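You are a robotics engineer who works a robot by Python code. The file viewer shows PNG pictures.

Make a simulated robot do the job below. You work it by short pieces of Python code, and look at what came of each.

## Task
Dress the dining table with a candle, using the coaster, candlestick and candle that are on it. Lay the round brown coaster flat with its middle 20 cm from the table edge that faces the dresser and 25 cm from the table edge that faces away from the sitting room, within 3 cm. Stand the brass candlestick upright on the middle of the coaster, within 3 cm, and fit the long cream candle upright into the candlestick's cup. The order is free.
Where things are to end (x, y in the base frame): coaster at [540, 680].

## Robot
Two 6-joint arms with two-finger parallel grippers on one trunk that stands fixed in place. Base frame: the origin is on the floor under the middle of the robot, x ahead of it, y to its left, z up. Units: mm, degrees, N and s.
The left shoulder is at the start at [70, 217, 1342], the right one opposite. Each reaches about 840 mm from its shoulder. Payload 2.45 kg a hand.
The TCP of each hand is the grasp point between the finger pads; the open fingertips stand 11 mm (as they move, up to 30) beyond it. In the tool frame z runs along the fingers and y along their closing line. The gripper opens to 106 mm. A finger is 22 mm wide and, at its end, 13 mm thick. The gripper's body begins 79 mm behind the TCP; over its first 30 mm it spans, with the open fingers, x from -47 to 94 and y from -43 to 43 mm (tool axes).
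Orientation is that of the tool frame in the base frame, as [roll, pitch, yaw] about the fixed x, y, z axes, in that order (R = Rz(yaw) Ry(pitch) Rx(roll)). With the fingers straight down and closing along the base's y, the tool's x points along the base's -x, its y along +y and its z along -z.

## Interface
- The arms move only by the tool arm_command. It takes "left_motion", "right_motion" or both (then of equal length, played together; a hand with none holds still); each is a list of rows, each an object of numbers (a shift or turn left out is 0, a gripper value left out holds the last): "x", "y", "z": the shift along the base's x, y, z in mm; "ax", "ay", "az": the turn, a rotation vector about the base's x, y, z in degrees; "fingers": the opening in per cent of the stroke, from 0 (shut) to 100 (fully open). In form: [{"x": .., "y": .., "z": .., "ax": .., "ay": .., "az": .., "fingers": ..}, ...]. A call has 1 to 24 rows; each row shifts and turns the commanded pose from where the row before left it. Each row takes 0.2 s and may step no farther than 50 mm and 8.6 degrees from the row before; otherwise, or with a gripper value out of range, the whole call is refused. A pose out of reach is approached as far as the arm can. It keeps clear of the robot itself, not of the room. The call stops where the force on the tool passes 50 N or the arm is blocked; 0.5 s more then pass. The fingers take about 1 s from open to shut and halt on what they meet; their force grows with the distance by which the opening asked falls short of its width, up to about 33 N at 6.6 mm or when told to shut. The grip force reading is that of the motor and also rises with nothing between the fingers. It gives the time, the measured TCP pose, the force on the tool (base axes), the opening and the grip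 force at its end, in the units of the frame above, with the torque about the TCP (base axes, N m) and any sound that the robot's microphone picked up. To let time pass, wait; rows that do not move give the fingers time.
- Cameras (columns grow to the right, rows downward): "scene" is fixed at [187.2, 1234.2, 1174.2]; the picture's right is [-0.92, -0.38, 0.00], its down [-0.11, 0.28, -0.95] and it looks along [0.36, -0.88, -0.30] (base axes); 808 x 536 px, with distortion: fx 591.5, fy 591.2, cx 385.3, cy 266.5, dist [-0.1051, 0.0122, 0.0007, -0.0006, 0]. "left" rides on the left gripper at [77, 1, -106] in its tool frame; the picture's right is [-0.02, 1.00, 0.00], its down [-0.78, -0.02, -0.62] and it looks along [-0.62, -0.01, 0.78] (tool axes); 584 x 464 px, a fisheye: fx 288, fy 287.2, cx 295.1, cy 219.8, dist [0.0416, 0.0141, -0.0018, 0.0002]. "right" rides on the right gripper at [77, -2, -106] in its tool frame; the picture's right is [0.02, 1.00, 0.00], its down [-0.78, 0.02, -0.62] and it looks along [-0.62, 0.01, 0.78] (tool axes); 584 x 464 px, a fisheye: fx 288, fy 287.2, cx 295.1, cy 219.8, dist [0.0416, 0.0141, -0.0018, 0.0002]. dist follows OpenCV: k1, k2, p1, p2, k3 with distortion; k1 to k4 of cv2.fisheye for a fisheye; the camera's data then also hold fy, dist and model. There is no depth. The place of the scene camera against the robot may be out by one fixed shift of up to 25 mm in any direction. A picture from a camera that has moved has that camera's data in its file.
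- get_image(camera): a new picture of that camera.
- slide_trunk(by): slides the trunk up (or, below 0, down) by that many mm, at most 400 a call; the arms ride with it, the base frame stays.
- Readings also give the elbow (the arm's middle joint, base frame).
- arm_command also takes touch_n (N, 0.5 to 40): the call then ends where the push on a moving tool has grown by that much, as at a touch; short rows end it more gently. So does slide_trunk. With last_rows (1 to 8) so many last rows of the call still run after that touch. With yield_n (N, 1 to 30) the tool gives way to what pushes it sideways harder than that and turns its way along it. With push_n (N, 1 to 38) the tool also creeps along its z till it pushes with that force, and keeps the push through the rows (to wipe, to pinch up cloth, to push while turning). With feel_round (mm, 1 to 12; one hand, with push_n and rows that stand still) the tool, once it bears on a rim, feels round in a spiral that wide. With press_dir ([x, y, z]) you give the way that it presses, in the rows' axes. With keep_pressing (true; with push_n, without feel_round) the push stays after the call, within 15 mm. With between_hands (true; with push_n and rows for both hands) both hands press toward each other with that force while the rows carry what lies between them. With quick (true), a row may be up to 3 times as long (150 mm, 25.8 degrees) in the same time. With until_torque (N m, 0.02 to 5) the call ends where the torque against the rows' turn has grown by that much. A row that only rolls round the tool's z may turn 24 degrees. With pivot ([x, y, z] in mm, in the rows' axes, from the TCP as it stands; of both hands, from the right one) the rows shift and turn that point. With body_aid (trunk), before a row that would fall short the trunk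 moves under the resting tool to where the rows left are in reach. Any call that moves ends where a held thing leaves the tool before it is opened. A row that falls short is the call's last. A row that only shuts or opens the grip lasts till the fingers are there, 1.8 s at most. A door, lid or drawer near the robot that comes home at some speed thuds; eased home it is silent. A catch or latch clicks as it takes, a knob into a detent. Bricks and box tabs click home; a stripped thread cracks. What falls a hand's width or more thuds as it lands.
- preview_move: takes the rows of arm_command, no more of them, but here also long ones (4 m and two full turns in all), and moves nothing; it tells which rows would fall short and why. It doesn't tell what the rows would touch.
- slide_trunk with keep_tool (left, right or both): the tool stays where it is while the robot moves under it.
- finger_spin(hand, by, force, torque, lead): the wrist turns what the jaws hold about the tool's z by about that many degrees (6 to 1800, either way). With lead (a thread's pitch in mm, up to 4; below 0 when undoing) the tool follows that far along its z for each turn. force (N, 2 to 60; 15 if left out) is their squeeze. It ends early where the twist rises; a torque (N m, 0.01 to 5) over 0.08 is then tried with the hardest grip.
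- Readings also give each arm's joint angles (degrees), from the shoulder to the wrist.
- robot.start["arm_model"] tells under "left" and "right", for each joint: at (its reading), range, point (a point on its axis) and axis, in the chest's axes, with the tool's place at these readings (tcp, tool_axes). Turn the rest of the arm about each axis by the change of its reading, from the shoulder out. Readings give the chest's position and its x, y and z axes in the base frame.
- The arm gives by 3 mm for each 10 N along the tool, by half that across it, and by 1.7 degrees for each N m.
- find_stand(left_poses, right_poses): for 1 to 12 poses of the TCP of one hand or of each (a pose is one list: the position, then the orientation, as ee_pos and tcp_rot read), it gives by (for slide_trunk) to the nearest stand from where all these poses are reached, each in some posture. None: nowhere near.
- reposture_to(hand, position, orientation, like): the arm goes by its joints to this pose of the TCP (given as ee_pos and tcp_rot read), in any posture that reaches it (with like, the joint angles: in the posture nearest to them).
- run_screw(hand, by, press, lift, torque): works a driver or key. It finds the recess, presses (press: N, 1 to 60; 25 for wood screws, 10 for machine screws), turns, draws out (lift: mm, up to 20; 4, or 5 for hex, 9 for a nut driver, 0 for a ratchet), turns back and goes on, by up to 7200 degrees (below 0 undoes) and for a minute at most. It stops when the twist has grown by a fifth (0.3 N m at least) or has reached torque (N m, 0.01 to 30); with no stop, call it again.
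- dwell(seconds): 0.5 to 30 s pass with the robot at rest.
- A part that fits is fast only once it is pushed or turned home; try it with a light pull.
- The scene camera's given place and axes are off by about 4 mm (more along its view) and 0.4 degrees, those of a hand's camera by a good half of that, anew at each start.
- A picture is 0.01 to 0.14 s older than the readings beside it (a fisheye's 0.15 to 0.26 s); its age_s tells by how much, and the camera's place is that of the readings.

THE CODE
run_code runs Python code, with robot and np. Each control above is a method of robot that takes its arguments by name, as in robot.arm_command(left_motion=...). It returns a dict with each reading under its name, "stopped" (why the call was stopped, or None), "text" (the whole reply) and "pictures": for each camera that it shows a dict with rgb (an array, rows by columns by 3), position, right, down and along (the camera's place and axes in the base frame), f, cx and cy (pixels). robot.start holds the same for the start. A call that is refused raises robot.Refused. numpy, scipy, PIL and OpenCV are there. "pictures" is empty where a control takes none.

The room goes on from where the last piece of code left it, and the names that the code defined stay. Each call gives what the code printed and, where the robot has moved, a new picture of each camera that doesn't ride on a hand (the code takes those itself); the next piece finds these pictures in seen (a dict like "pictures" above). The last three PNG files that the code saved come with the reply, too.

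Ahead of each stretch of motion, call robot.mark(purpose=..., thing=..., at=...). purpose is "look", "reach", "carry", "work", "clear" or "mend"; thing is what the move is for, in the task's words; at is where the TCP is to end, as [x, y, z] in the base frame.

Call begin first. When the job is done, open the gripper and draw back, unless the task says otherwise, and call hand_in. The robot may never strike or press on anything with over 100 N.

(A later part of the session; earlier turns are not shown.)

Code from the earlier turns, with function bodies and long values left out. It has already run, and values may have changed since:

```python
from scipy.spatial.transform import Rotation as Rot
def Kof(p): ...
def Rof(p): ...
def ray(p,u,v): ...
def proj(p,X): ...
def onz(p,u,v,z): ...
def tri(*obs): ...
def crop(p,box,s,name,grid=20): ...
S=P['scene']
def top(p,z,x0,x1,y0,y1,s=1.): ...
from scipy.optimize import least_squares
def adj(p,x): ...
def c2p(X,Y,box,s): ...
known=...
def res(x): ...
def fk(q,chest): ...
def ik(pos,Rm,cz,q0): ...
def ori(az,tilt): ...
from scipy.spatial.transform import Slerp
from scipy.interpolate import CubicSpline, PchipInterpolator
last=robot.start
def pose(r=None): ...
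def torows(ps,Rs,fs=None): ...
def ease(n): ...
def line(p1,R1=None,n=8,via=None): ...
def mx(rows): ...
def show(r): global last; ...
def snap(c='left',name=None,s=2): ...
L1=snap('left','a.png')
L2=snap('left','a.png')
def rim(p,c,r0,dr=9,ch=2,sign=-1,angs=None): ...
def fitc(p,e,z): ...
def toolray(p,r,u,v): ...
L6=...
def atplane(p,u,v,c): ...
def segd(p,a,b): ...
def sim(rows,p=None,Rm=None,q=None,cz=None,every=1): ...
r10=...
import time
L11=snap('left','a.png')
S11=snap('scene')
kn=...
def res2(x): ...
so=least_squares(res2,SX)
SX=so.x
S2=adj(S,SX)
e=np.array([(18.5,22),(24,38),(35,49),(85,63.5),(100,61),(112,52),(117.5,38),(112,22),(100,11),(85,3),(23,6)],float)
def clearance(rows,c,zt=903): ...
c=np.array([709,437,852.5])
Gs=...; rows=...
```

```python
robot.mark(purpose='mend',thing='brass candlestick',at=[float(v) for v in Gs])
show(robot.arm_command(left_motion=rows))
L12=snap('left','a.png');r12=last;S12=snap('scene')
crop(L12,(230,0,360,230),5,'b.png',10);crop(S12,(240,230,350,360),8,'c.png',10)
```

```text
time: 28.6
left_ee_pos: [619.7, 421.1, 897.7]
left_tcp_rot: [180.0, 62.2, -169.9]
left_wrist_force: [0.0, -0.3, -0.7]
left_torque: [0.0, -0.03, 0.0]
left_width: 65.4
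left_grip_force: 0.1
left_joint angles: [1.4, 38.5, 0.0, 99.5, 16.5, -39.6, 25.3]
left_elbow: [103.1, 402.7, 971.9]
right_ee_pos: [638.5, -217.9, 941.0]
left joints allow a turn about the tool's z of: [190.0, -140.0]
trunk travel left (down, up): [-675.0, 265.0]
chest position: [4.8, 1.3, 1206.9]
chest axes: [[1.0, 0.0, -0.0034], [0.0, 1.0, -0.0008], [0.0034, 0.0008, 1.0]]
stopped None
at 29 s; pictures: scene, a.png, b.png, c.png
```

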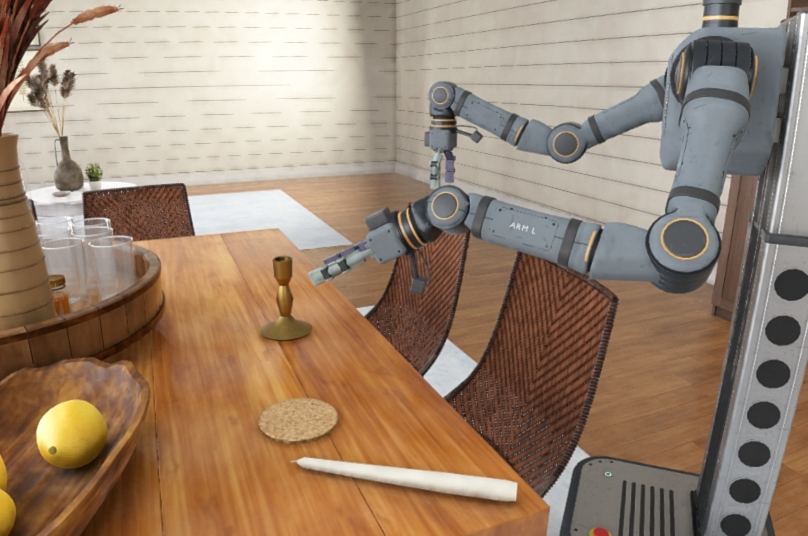

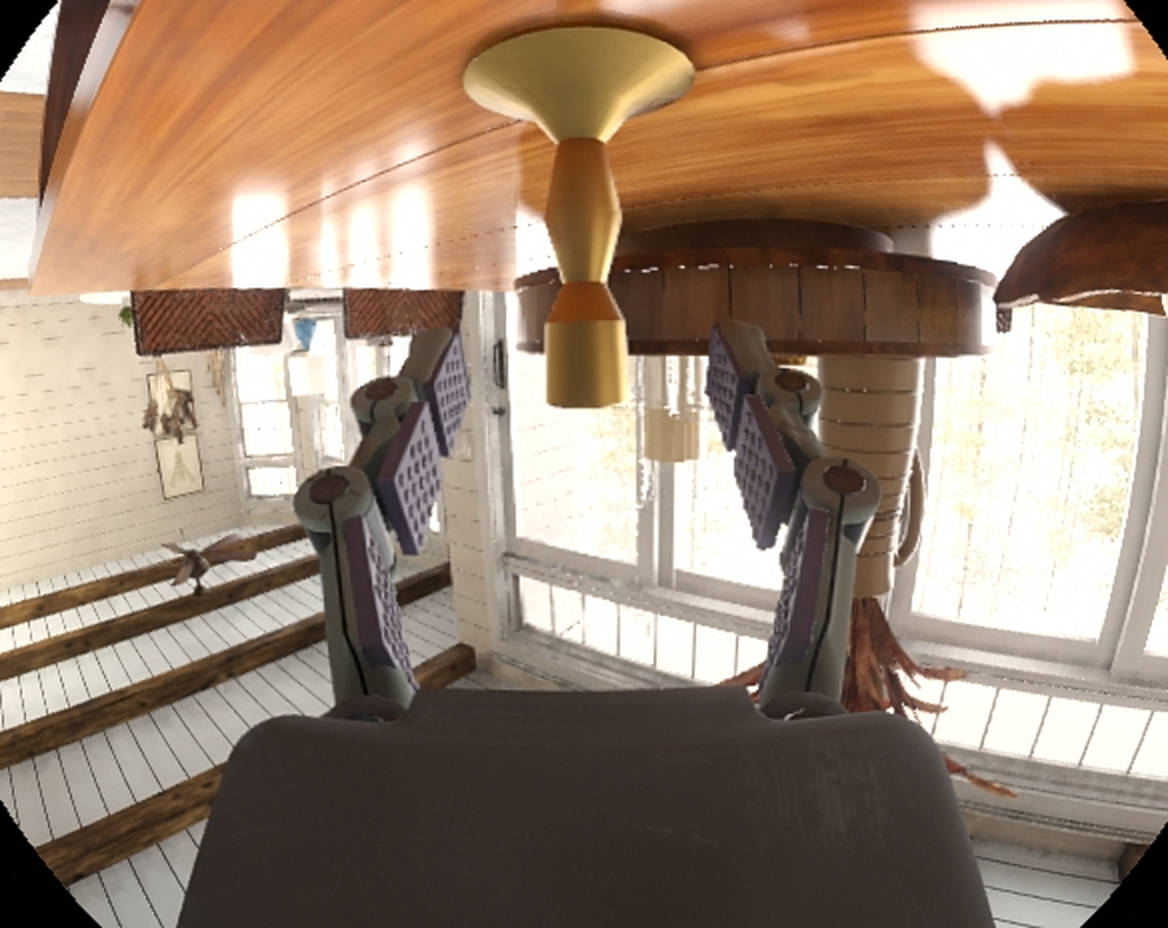

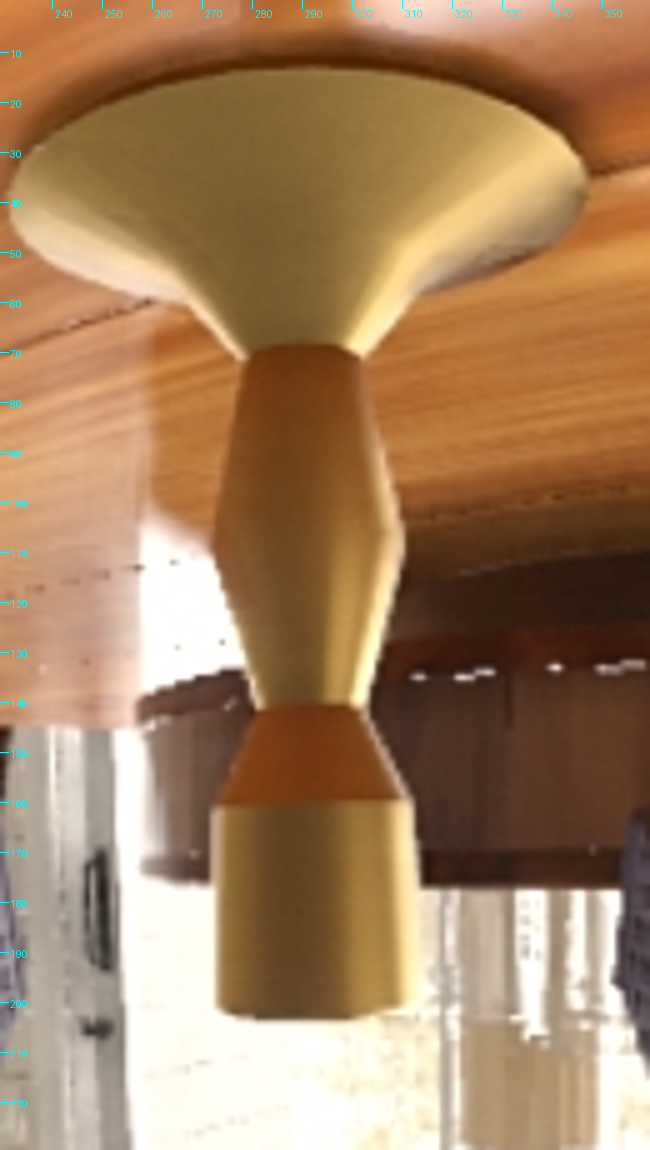

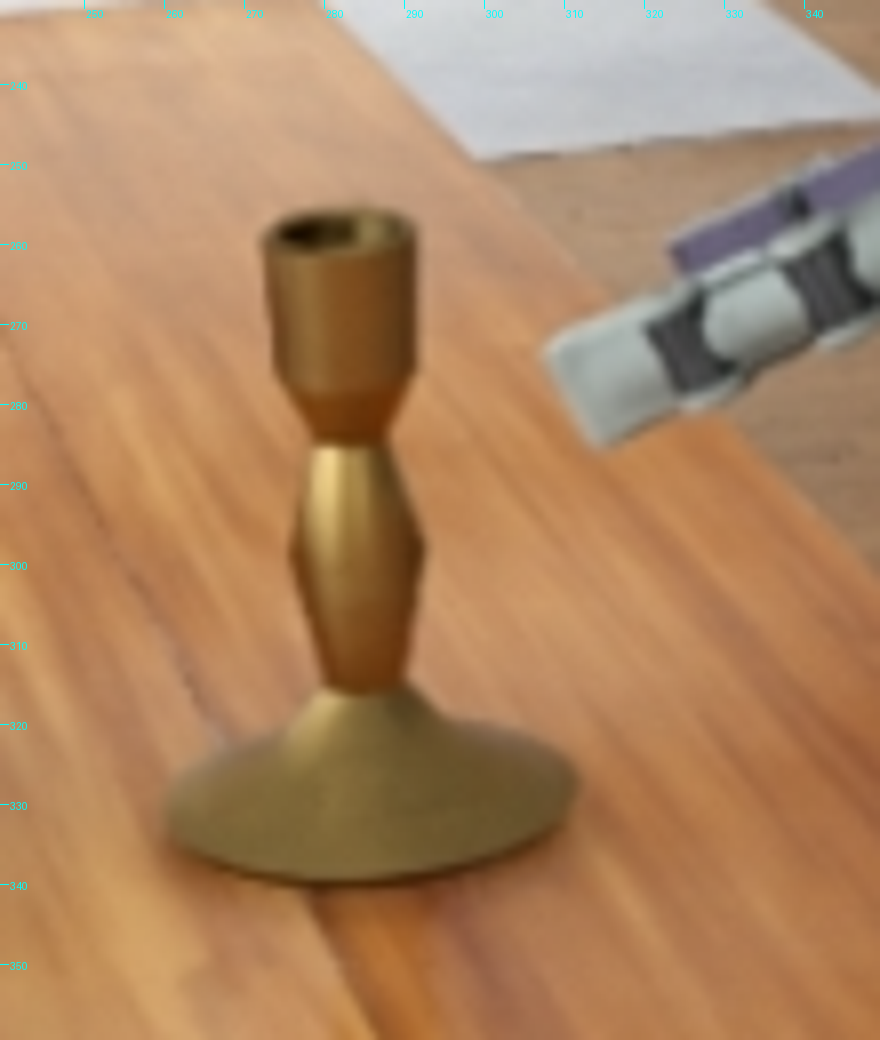

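```python
X,e=tri((S2,282,258.3),(L11,32.7,176),(L12,293,201.5));print(X,e)
for a,b_ in [((272.5,201.5),(313.5,201)),((272,161),(312.3,160)),((280.5,141.5),(302.5,141)),((272.3,108),(310.5,107)),((278.5,71.5),(302,71)),((231.5,41),(347,37))]:
    A,B=atplane(L12,*a,X),atplane(L12,*b_,X);print((A+B)/2,np.linalg.norm(A-B))
```

```text
[709.1 436.1 904.4] [1.1, 1.6, 2.6]
[709.3 434.7 906.4] 31.66683644658356
[709.3 434.7 875. ] 30.666697204889232
[709.3 434.5 860.3] 16.672785237741067
[709.3 434.9 834.1] 28.99764101999227
[709.3 434.5 805. ] 17.99413464112168
[709.4 434.2 775.9] 90.94071430264738
at 29 s; pictures: none, as the robot has not moved
```

```python
p0,R0=pose()
Gs=np.array([709.3,434.8,855.])-16*R0[:,2]+1.2*R0[:,1]
rows=line(Gs,None,n=6);rows[1]['fingers']=50
robot.mark(purpose='mend',thing='brass candlestick',at=[float(v) for v in Gs])
show(robot.arm_command(left_motion=rows+[dict(fingers=30),dict(fingers=0)]))
L13=snap('left','a.png');r13=last;crop(snap('scene'),(240,220,390,360),6,'b.png')
```

```text
time: 31.8
left_ee_pos: [696.4, 434.8, 863.4]
left_tcp_rot: [179.9, 61.9, -170.1]
left_wrist_force: [0.4, -0.7, -0.4]
left_mean force: [-0.57, -0.5, -0.2]
left_torque: [-0.06, -0.02, -0.02]
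left_width: 24.5
left_grip_force: 33.0
left_joint angles: [19.1, 26.6, 0.0, 74.6, 20.2, -33.2, 5.5]
left_elbow: [186.1, 351.5, 963.3]
right_ee_pos: [639.2, -217.1, 940.8]
left joints allow a turn about the tool's z of: [170.0, -160.0]
trunk travel left (down, up): [-675.0, 265.0]
chest position: [5.7, 1.5, 1206.8]
chest axes: [[1.0, 0.0, -0.0041], [0.0, 1.0, -0.001], [0.0041, 0.001, 1.0]]
stopped None
at 32 s; pictures: scene, a.png, b.png
```

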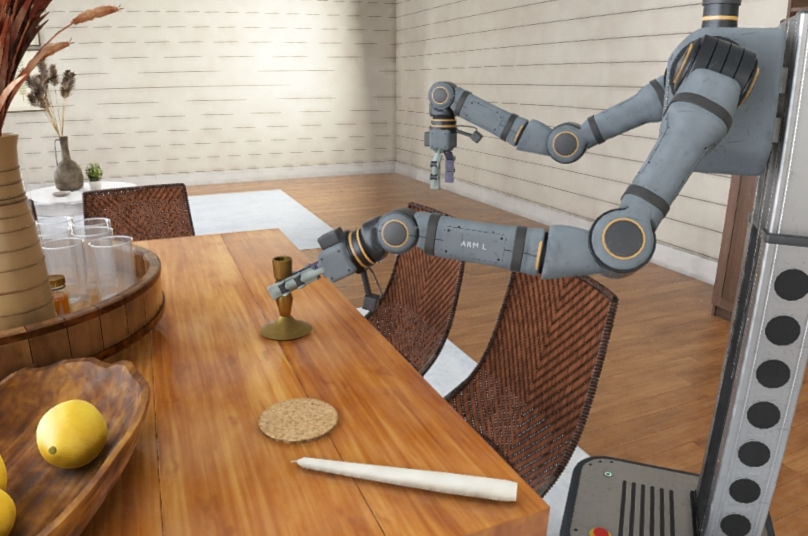

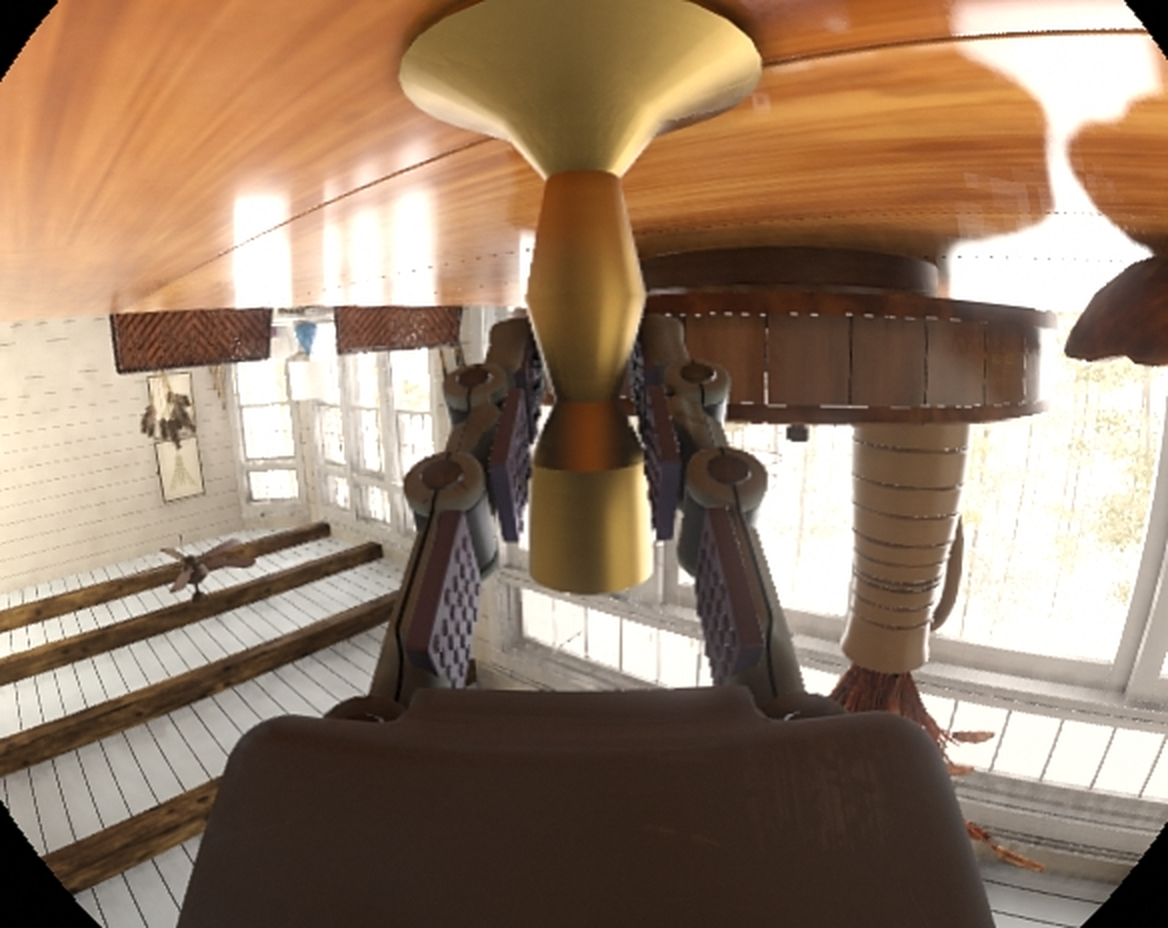

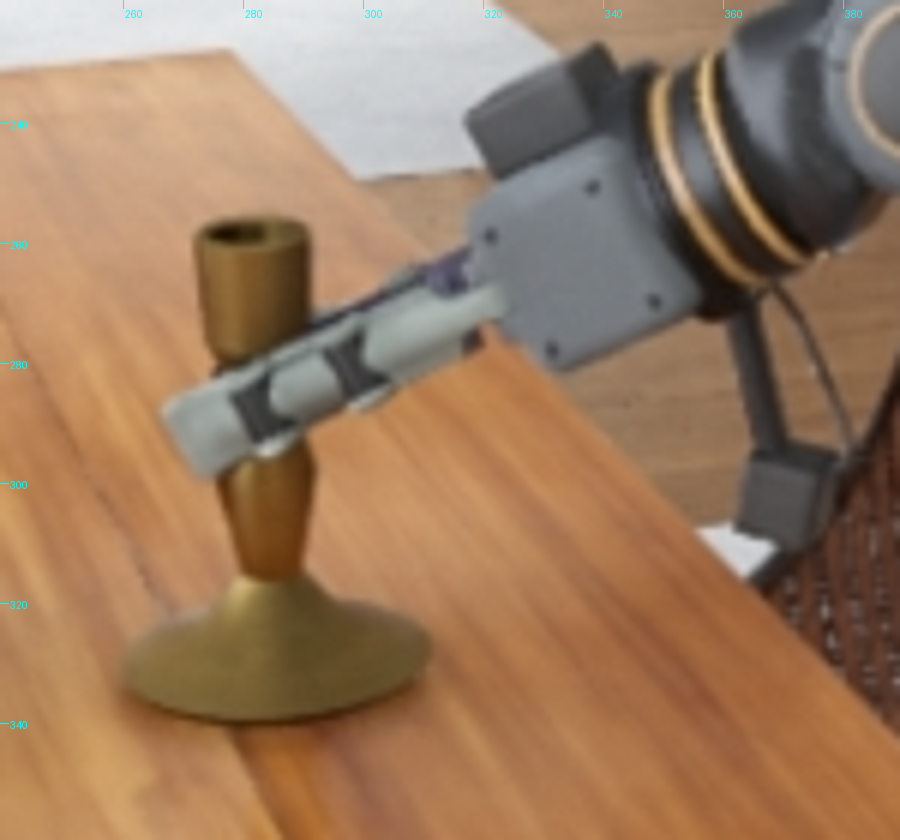

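```python
robot.mark(purpose='carry',thing='brass candlestick',at=[528.,674.,868.])
show(robot.arm_command(left_motion=[dict(z=2),dict(z=4),dict(z=6),dict(z=6)]))
L14=snap('left','a.png');r14=last;crop(snap('scene'),(240,210,390,360),6,'b.png')
```

```text
time: 33.9
left_ee_pos: [696.1, 434.2, 882.7]
left_tcp_rot: [179.7, 61.9, -170.4]
left_wrist_force: [-0.1, -0.7, -4.6]
left_torque: [-0.01, -0.01, 0.02]
left_width: 24.5
left_grip_force: 32.7
left_joint angles: [19.1, 27.5, 0.0, 77.9, 19.6, -36.5, 7.1]
left_elbow: [185.6, 356.3, 961.9]
right_ee_pos: [639.3, -216.9, 940.6]
left joints allow a turn about the tool's z of: [180.0, -160.0]
trunk travel left (down, up): [-675.0, 265.0]
chest position: [5.4, 1.5, 1207.3]
chest axes: [[1.0, 0.0, -0.0044], [0.0, 1.0, -0.0012], [0.0044, 0.0012, 1.0]]
stopped None
at 34 s; pictures: scene, a.png, b.png
```

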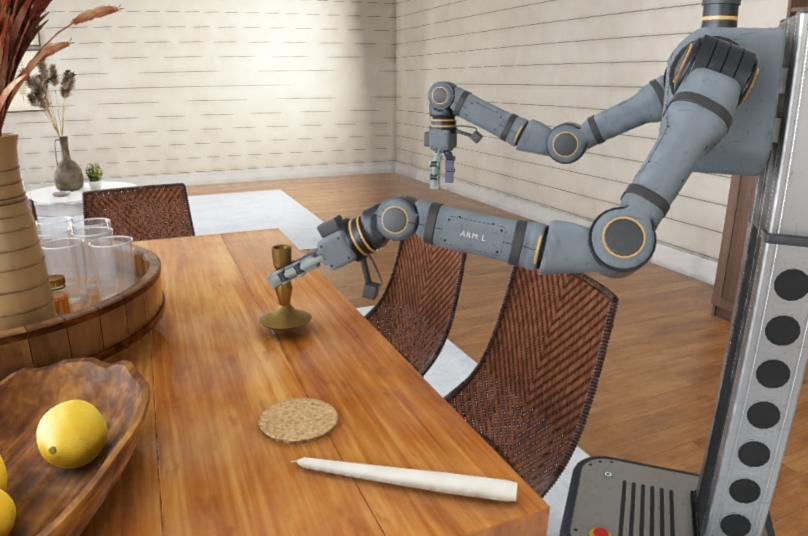

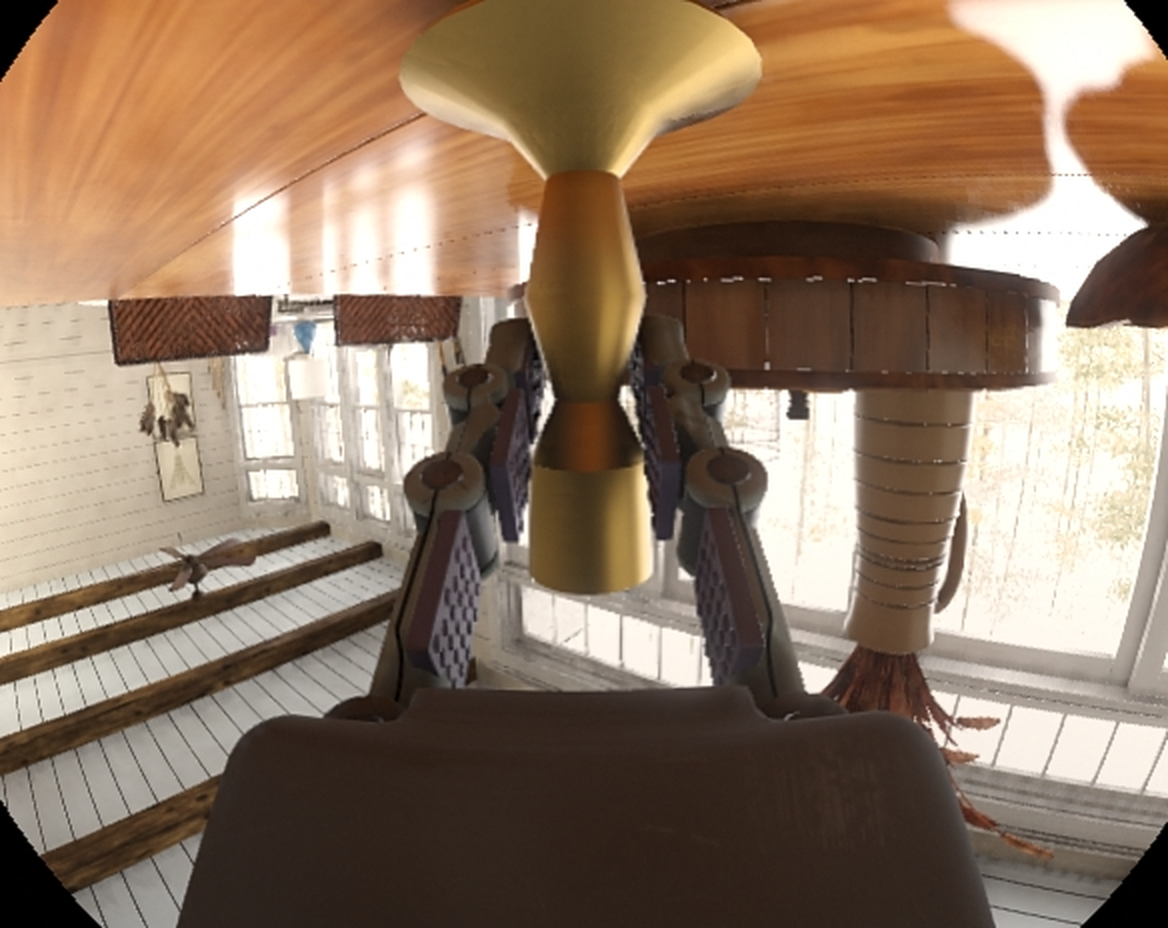

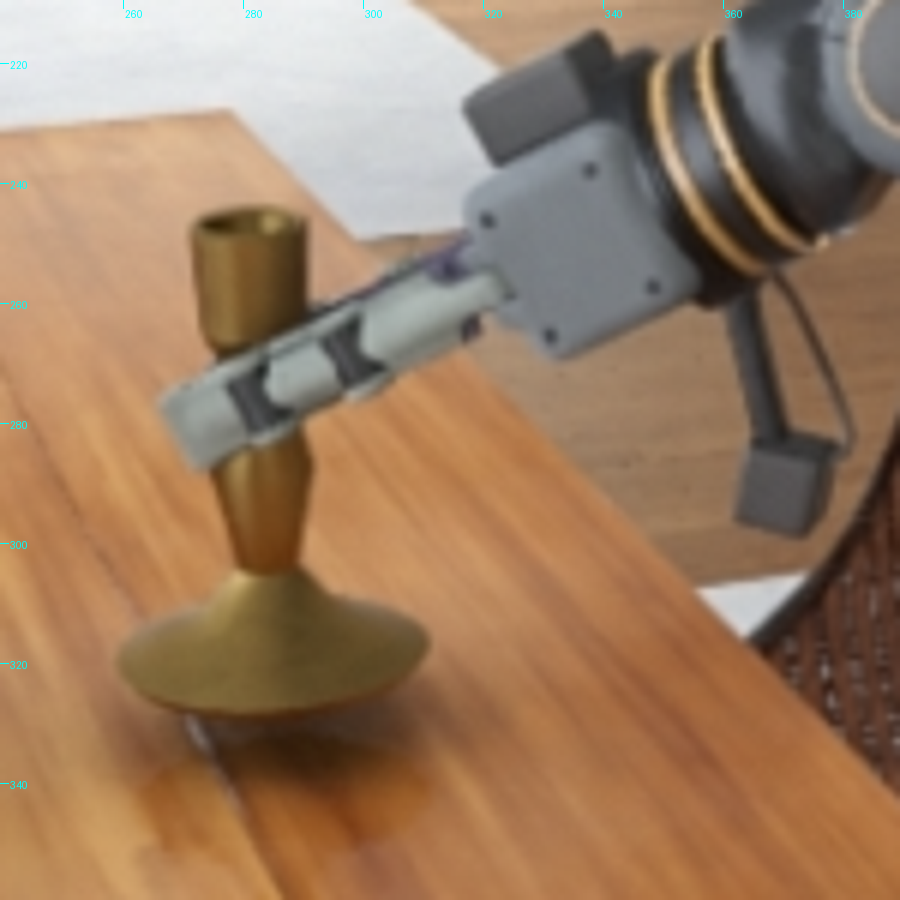

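```python
p0,R0=pose();R1=Rot.from_euler('z',28,degrees=True).as_matrix()@R0
T=np.array([528.8,671.3,868.])
rows=line(T+[0,0,11],R1,n=16,via=[p0*.5+T*.5+[0,0,9]]);print(mx(rows));sim(rows,every=3)
print(robot.preview_move(left_motion=rows+[dict(z=-14)])['text'])
```

```text
(np.float64(24.342471370095183), np.float64(2.347305389221561))
0 [693.9 437.3 882.8] [ 19.4  28.    0.   77.4  20.1 -36.6   7.1] 0.0 elb [185.8 356.4 964.9] chair 127
3 [668.5 473.3 883.9] [ 14.9  33.5   0.   80.8  18.4 -36.4  15.8] 0.0 elb [162.9 380.6 970.4] chair 148
6 [626.5 532.9 884.3] [  7.3  43.1   0.   84.2  15.4 -35.5  31.2] 0.0 elb [127.5 419.9 991. ] chair 195
9 [584.4 592.5 883.6] [ -0.6  53.1   0.   85.   12.  -33.9  48. ] 0.0 elb [  98.2  454.6 1023.8] chair 240
12 [544.8 648.7 880.6] [ -8.3  61.9   0.   83.3   8.6 -32.   64.3] 0.0 elb [  79.5  479.  1059.6] chair 277
15 [528.8 671.3 879. ] [-11.3  65.    0.   82.    7.3 -31.3  70.6] 0.0 elb [  74.9  486.2 1073.5] chair 290
every row is in reach
at 34 s; pictures: scene
```

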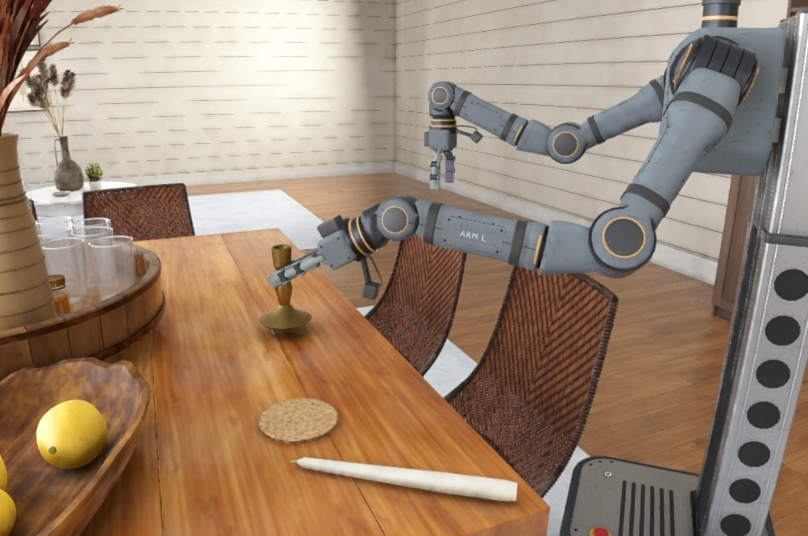

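```python
robot.mark(purpose='carry',thing='brass candlestick',at=[float(v) for v in T])
show(robot.arm_command(left_motion=rows))
L15=snap('left','a.png');r15=last;crop(snap('scene'),(230,290,380,460),6,'b.png')
```

```text
time: 37.5
left_ee_pos: [530.3, 668.9, 879.3]
left_tcp_rot: [179.7, 62.1, -142.3]
left_wrist_force: [0.5, -0.7, -4.0]
left_torque: [-0.01, 0.03, -0.02]
left_width: 24.5
left_grip_force: 32.9
left_joint angles: [-12.5, 65.3, 0.0, 82.9, 5.3, -31.3, 73.3]
left_elbow: [74.2, 486.3, 1075.6]
right_ee_pos: [639.1, -216.7, 940.8]
left joints allow a turn about the tool's z of: [240.0, -100.0]
trunk travel left (down, up): [-675.0, 265.0]
chest position: [3.3, 2.6, 1207.0]
chest axes: [[1.0, 0.0, -0.0036], [0.0, 1.0, -0.0022], [0.0036, 0.0022, 1.0]]
stopped None
at 37 s; pictures: scene, a.png, b.png
```

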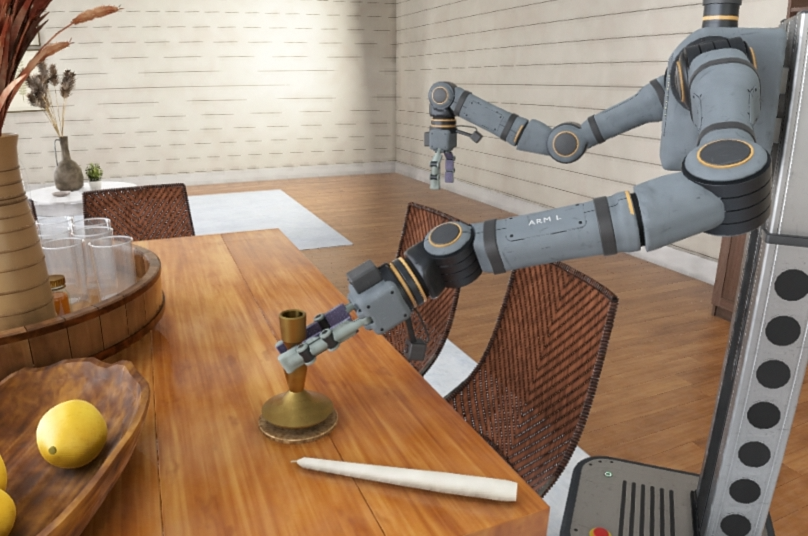

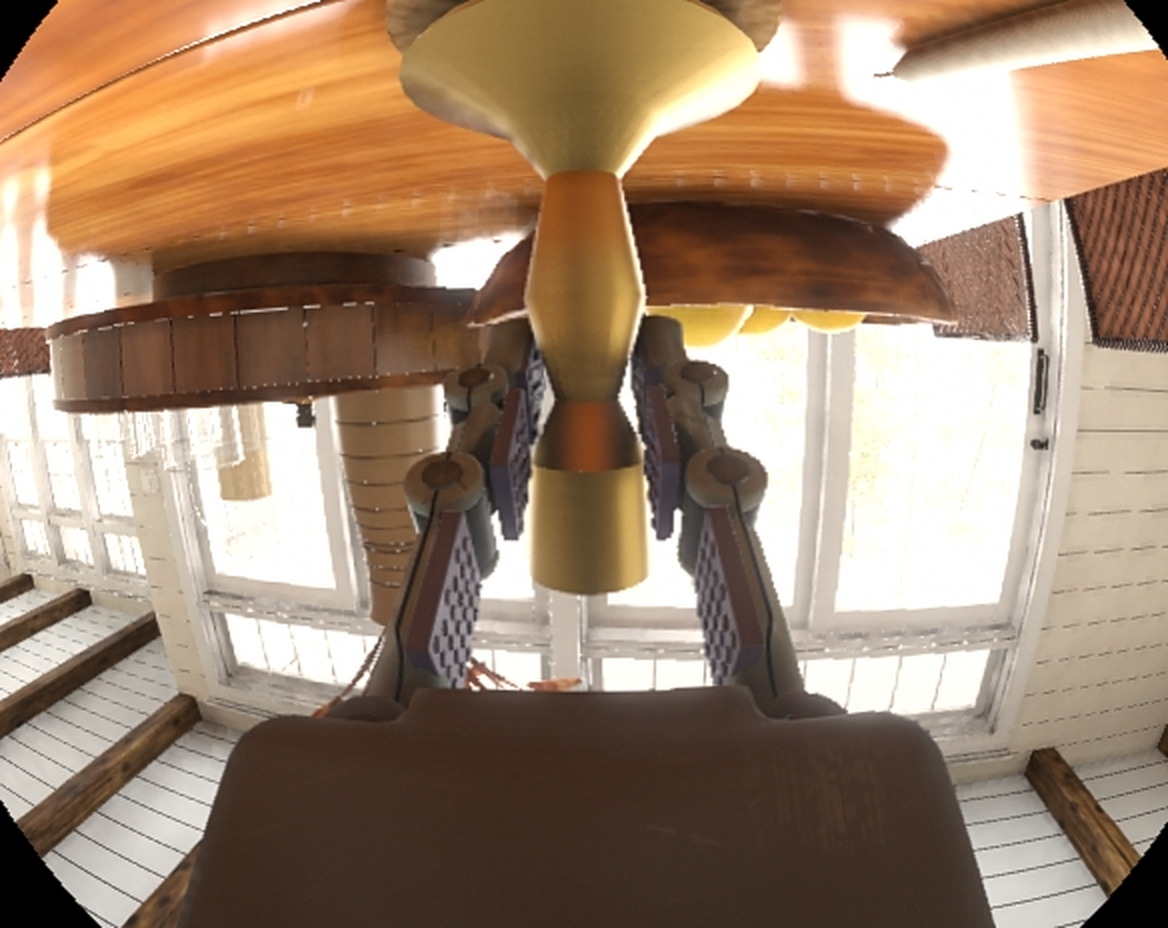

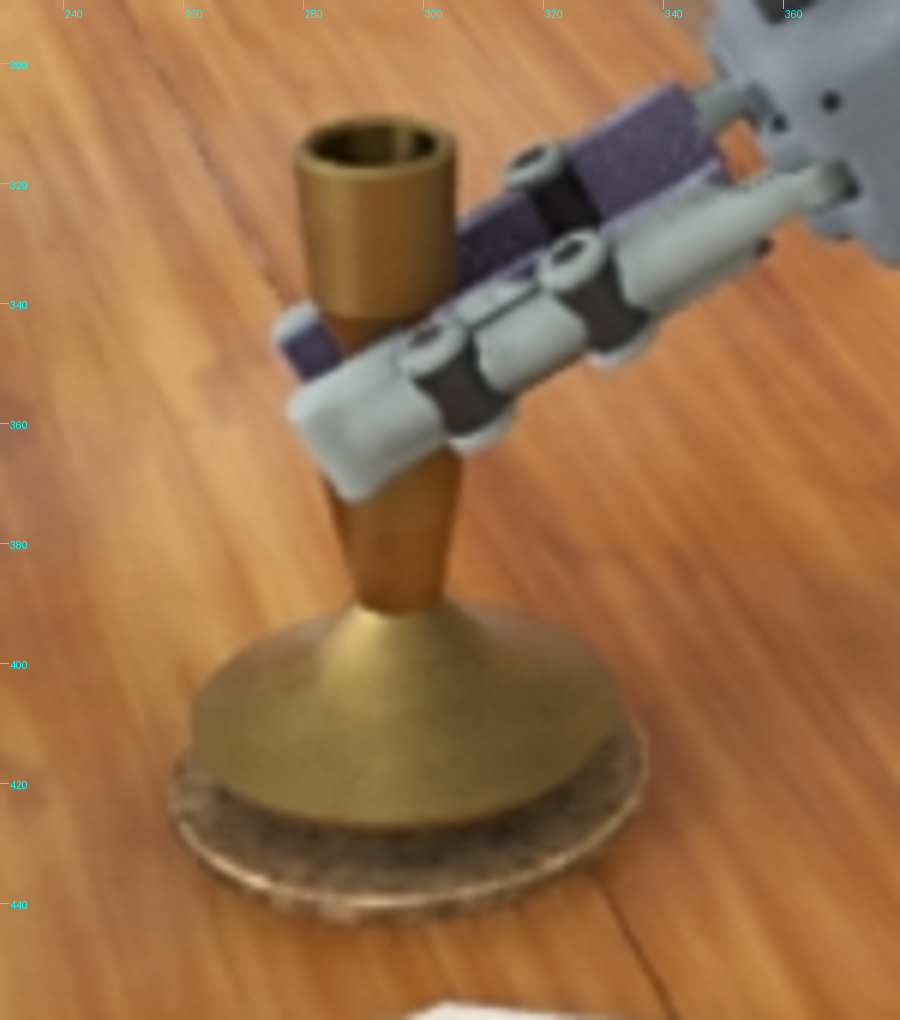

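```python
show(robot.arm_command(left_motion=[dict(x=-.5,y=.7,z=-4),dict(x=-.3,y=.5,z=-3.5)]+[dict(z=-1.5)]*8,touch_n=4))
L16=snap('left','a.png');r16=last;crop(snap('scene'),(230,290,380,460),6,'b.png')
```

```text
time: 39.3
left_ee_pos: [529.2, 669.9, 868.6]
left_tcp_rot: [180.0, 62.0, -142.2]
left_wrist_force: [1.0, -0.3, -2.6]
left_torque: [-0.11, 0.03, 0.02]
left_width: 24.5
left_grip_force: 32.9
left_joint angles: [-11.4, 63.1, 0.0, 81.3, 4.4, -30.2, 71.9]
left_elbow: [71.9, 481.4, 1063.2]
right_ee_pos: [639.1, -217.1, 940.8]
left joints allow a turn about the tool's z of: [240.0, -100.0]
trunk travel left (down, up): [-675.0, 265.0]
chest position: [3.1, 2.3, 1206.7]
chest axes: [[1.0, -0.0001, -0.0034], [0.0001, 1.0, -0.0017], [0.0034, 0.0017, 1.0]]
stopped in row 7 (left hand): the force on the tool changed by as much as was asked; the commanded pose now lies on the row's line, as far along as the tool got
stopped stopped in row 7 (left hand): the force on the tool changed by as much as was asked; the commanded pose now lies on the row's line, as far along as the tool got
at 39 s; pictures: scene, a.png, b.png
```

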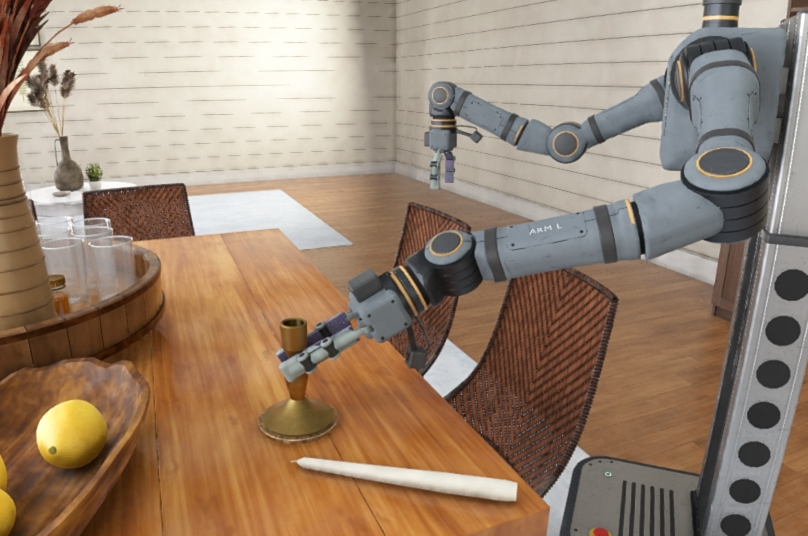

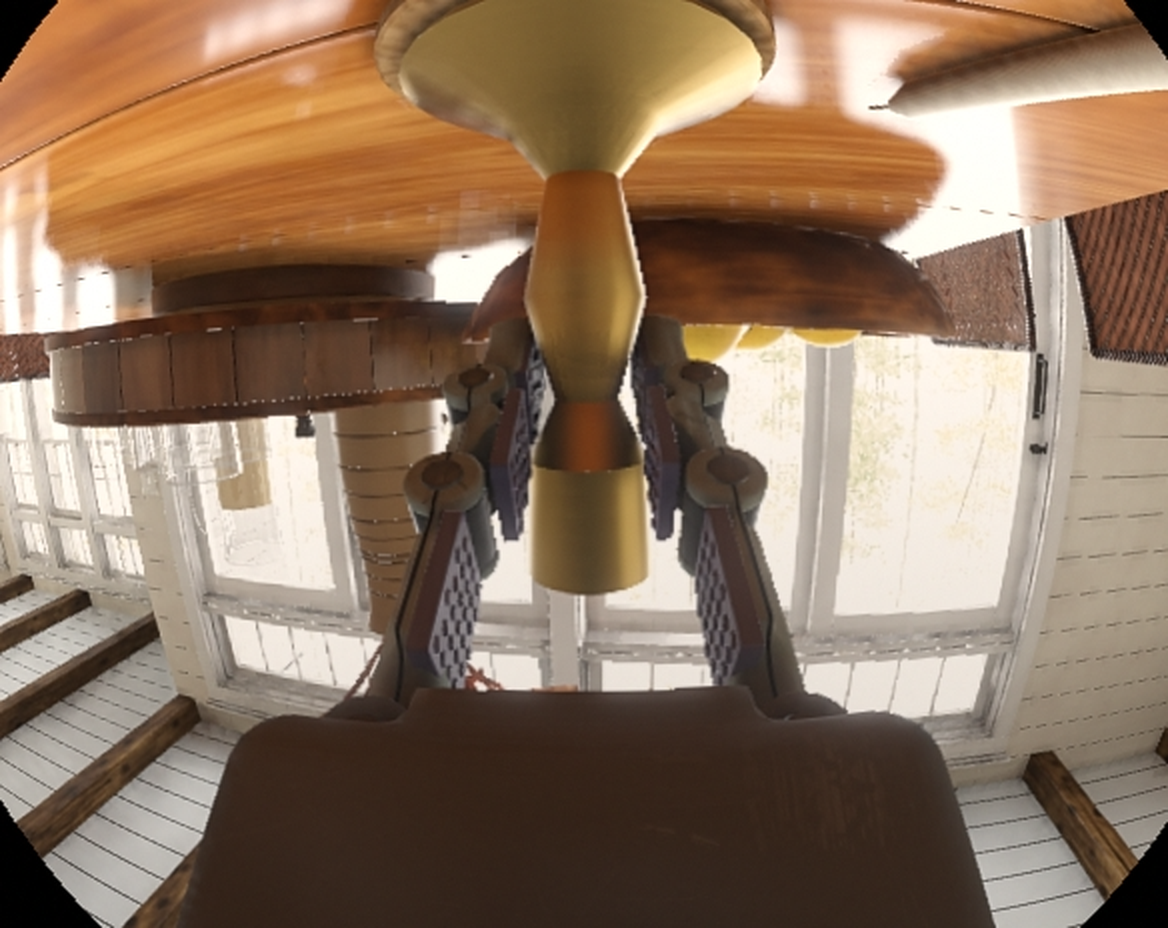

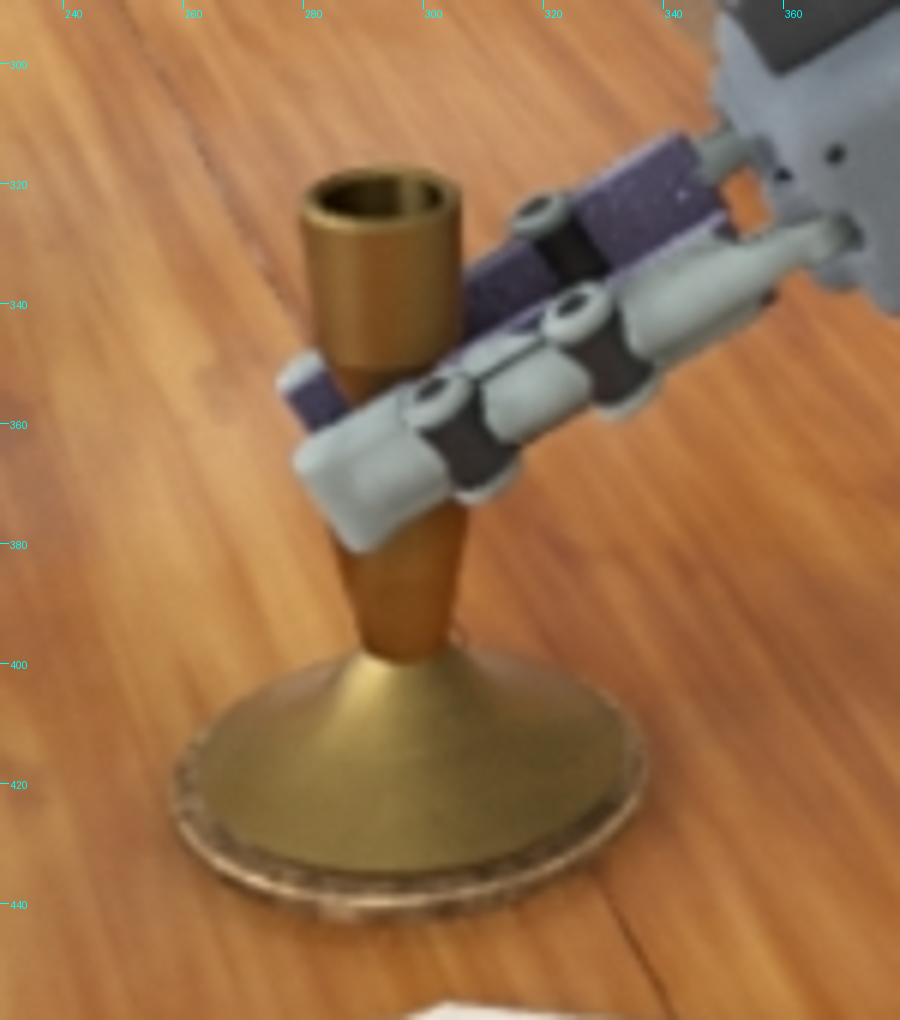

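```python
print('tip',tri((L1,483,100),(L2,527,179.5),(L6,446.5,188),(L16,444,53)))
tip=onz(S2,296,461.5,778);butt=onz(S2,516,491.5,783.5);print(tip,butt,np.linalg.norm(tip-butt))
d=(tip-butt)/np.linalg.norm(tip-butt);azc=np.degrees(np.arctan2(d[1],d[0]));print(azc)
Gc=butt+68*d;Gc[2]=807;Rk=ori(azc,0);print(Gc)
def path(p0,R0,p1,R1,n,via=[],r0=0.,r1=1.):
    s=ease(n);W=np.array([p0]+via+[p1],float);t=np.r_[0,np.cumsum(np.linalg.norm(np.diff(W,axis=0),axis=1)+1e-6)];t/=t[-1]
    return torows(PchipInterpolator(t,W)(s),Slerp([0,1],Rot.from_matrix([R0,R1]))(np.clip((s-r0)/(r1-r0),0,1)).as_matrix())
p0,R0=pose()
for up in (45,):
    pa=p0+[0,0,up]
    rows=path(pa,R0,Gc+[0,0,60],Rk,14,via=[pa+[-50,-30,5],[400,670,900]],r0=.08)
    print(mx(rows));p,Rm,q=sim(rows,pa,R0,cz=1207+up);p,Rm,q=sim([dict(z=-60)],p,Rm,q,cz=1207+up)
qpick=q
for cz in (1300,1350):
  for az in (10,35,45,55):
    Rf=ori(az,90);pf=np.array([540,678,907+68+20])-22*Rf[:,2]
    for qq in ([0,50,0,70,-60,-35,110],[0,50,0,60,40,25,10]):
        q,e,pts=ik(pf,Rf,cz,qq);print(cz,az,q,round(e,1))
```

```text
tip (array([494. , 755.5, 779.7]), [0.7, 1.1, 1.0, 1.4])
[494.6 760.1 778. ] [254.1 723.8 783.5] 243.21666644881884
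8.581266496499715
[321.4 734.  807. ]
(np.float64(25.645693759280082), np.float64(7.03735205572714))
0 [525.6 666.3 914.4] [-12.   63.8   0.   82.3   4.9 -31.1  72.3] 0.0 elb [  72.2  483.7 1113. ] chair 311
1 [516.9 658.1 916.1] [-16.9  67.5   0.   85.8   2.3 -32.3  80.2] 0.0 elb [  65.8  491.6 1130.1] chair 318
2 [502.9 647.6 917.8] [-27.3  78.7   0.   90.3   4.  -32.7  92.4] 0.0 elb [  70.   508.4 1182.1] chair 336
3 [483.3 640.1 918.6] [-36.1  90.    0.   91.   11.9 -30.1  97.1] 15.5 elb [  94.3  514.1 1230. ] chair 351
4 [461.6 642.3 917.1] [-34.3  90.    0.   88.1  31.3 -27.6  75.9] 32.6 elb [  94.9  514.1 1230.7] chair 367
5 [438.9 650.2 912. ] [-32.9  90.    0.   83.2  56.2 -26.9  48.6] 43.1 elb [  95.3  514.1 1231.3] chair 387
6 [416.7 661.1 905.3] [-31.9  90.    0.   77.2  80.  -30.3  21.8] 46.2 elb [  95.6  514.1 1231.8] chair 405
7 [396.2 672.1 898.8] [-31.3  90.    0.   71.6  95.2 -36.6   3. ] 42.7 elb [  95.7  514.1 1232.1] chair 419
8 [377.  683.9 892.3] [-31.2  90.    0.   66.8 103.3 -43.5  -9.1] 34.0 elb [  95.8  514.1 1232.1] chair 428
9 [358.8 697.6 885.2] [-31.6  90.    0.   62.8 107.6 -49.7 -17.5] 20.9 elb [  95.7  514.1 1231.9] chair 434
10 [342.4 712.  877.9] [-32.3  90.    0.   59.7 109.5 -54.7 -23.5] 5.3 elb [  95.5  514.1 1231.6] chair 438
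11 [331.  723.3 872.2] [-10.3  77.4   0.   53.5  87.  -70.4 -27.1] 0.0 elb [  87.9  507.  1178.3] chair 400
12 [324.1 730.8 868.5] [  1.9  71.7   0.   46.8  75.5 -77.8 -32.5] 0.0 elb [ 103.1  499.  1154.8] chair 374
13 [321.4 734.  867. ] [  6.7  69.7   0.   43.5  71.  -80.2 -35. ] 0.0 elb [ 111.8  495.6 1148.3] chair 365
0 [321.4 734.  807. ] [ 22.1  59.8   0.   26.7  55.7 -75.7 -44.2] 0.0 elb [ 154.4  473.7 1119.8] chair 323
1300 10 [-27.   68.9   0.   77.4 -97.8 -28.9 172. ] 48.2
1300 10 [-12.5  59.9   0.   59.8  31.3  31.4  34. ] 0.0
1300 35 [-14.   55.2   0.   77.7 -69.7 -31.5 132.7] 0.0
1300 35 [-14.   55.2   0.   77.7 110.3  31.5 -47.3] 0.0
1300 45 [ -8.3  49.    0.   79.1 -58.9 -39.2 114.7] 0.0
1300 45 [ -8.3  49.    0.   79.1 121.1  39.2 -65.3] 0.0
1300 55 [ -1.   42.1   0.   77.4 -56.8 -47.4 104.1] 0.0
1300 55 [ -1.   42.1   0.   77.4 123.3  47.4 -75.9] 0.0
1350 10 [ -20.4   58.9    0.    73.4 -108.4  -24.9  172. ] 62.7
1350 10 [-0.6 50.4  0.  45.3 11.2 37.9 42. ] 0.0
1350 35 [ -6.9  45.8   0.   66.7 -90.8 -28.1 144.7] 0.0
1350 35 [ -6.9  45.9   0.   66.7  89.3  28.1 -35.3] 0.0
1350 45 [ -2.9  41.1   0.   68.3 -75.4 -35.1 124.6] 0.0
1350 45 [ -2.9  41.2   0.   68.3 104.7  35.1 -55.5] 0.0
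1350 55 [  3.1  35.8   0.   66.4 -70.2 -43.4 113.6] 0.0
1350 55 [  3.1  35.8   0.   66.4 109.9  43.4 -66.4] 0.0
at 39 s; pictures: none, as the robot has not moved
```

```python
def jpath(keys,n,cz,q0,w=None):
    # keys: list of (pos,R); smooth path through the joints, turned into rows
    Q=[];q=np.array(q0,float)
    for k in keys:
        q,e,_=ik(k[0],k[1],cz,k[2] if len(k)>2 else q);assert e<.5,(k[0],e);Q.append(q)
    Q=np.array(Q);t=np.r_[0,np.cumsum(np.linalg.norm(np.diff(Q,axis=0),axis=1))] if w is None else np.array(w,float);t/=t[-1]
    f=PchipInterpolator(t,Q);u=np.linspace(0,1,200);ch=np.array([6.1,0,cz]);F=[fk(q,ch) for q in f(u)]
    cost=np.r_[0,np.cumsum([np.hypot(np.linalg.norm(F[i+1][0]-F[i][0])/35,np.degrees(Rot.from_matrix(F[i+1][1]@F[i][1].T).magnitude())/8) for i in range(199)])]
    uu=np.interp(ease(n)*cost[-1],cost,u);F=[fk(q,ch) for q in f(uu)]
    return torows([x[0] for x in F],[x[1] for x in F])
def walk(rows,p,Rm):
    for r in rows:
        p=p+[r.get(k,0) for k in 'xyz'];Rm=Rot.from_rotvec(np.radians([r.get(k,0) for k in('ax','ay','az')])).as_matrix()@Rm
        yield p,Rm
cs=np.array([540,678,907.]);cz=1247
def dstick(q): return np.hypot(max(0,np.linalg.norm(q[:2]-cs[:2])-16.5),max(0,q[2]-cs[2]))
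hand=np.array([[x,y,z] for x in(-11,0,11) for y in(-52,-32,32,52) for z in(27,13,0,-15,-30,-50)]+[[x,y,z] for x in(-47,0,45,94) for y in(-43,0,43) for z in(-79,-110)],float)
p0,R0=pose();pa=p0+[0,0,40]
rowsA=jpath([(pa,R0),(np.array([478,640,915.]),ori(34,43)),(Gc+[0,0,55],Rk,[7,70,0,43,71,-80,-35])],14,cz,last['left_joint angles'])
print(mx(rowsA));p,Rm,q=sim(rowsA,pa,R0,cz=cz)
print([round(min(dstick(p+Rm@h_) for h_ in hand)) for p,Rm in walk(rowsA,pa,R0)])
Rf=ori(45,90);pf=np.array([540,678,907+68+22])-22*Rf[:,2]
rowsB=jpath([(Gc+[0,0,25],Rk),(np.array([385,700,930.]),ori(25,25)),(pf,Rf,[0,50,0,70,-60,-35,110])],22,cz,qpick)
print(mx(rowsB));sim(rowsB,Gc+[0,0,25],Rk,qpick,cz=cz)
for p,Rm in walk(rowsB,Gc+[0,0,25],Rk): print('butt',p+Rm@[68,0,22],'tip',p+Rm@[-185,0,22],round(min(dstick(p+Rm@[x,0,22]) for x in np.linspace(-185,68,30))))
```

```text
Traceback (most recent call last):
  File "code32", line 20, in <module>
    rowsA=jpath([(pa,R0),(np.array([478,640,915.]),ori(34,43)),(Gc+[0,0,55],Rk,[7,70,0,43,71,-80,-35])],14,cz,last['left_joint angles'])
  File "code32", line 6, in jpath
    q,e,_=ik(k[0],k[1],cz,k[2] if len(k)>2 else q);assert e<.5,(k[0],e);Q.append(q)
                                                          ^^^^
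AssertionError: (array([478., 640., 915.]), np.float64(18.33191679269287))
at 39 s; pictures: none, as the robot has not moved
```

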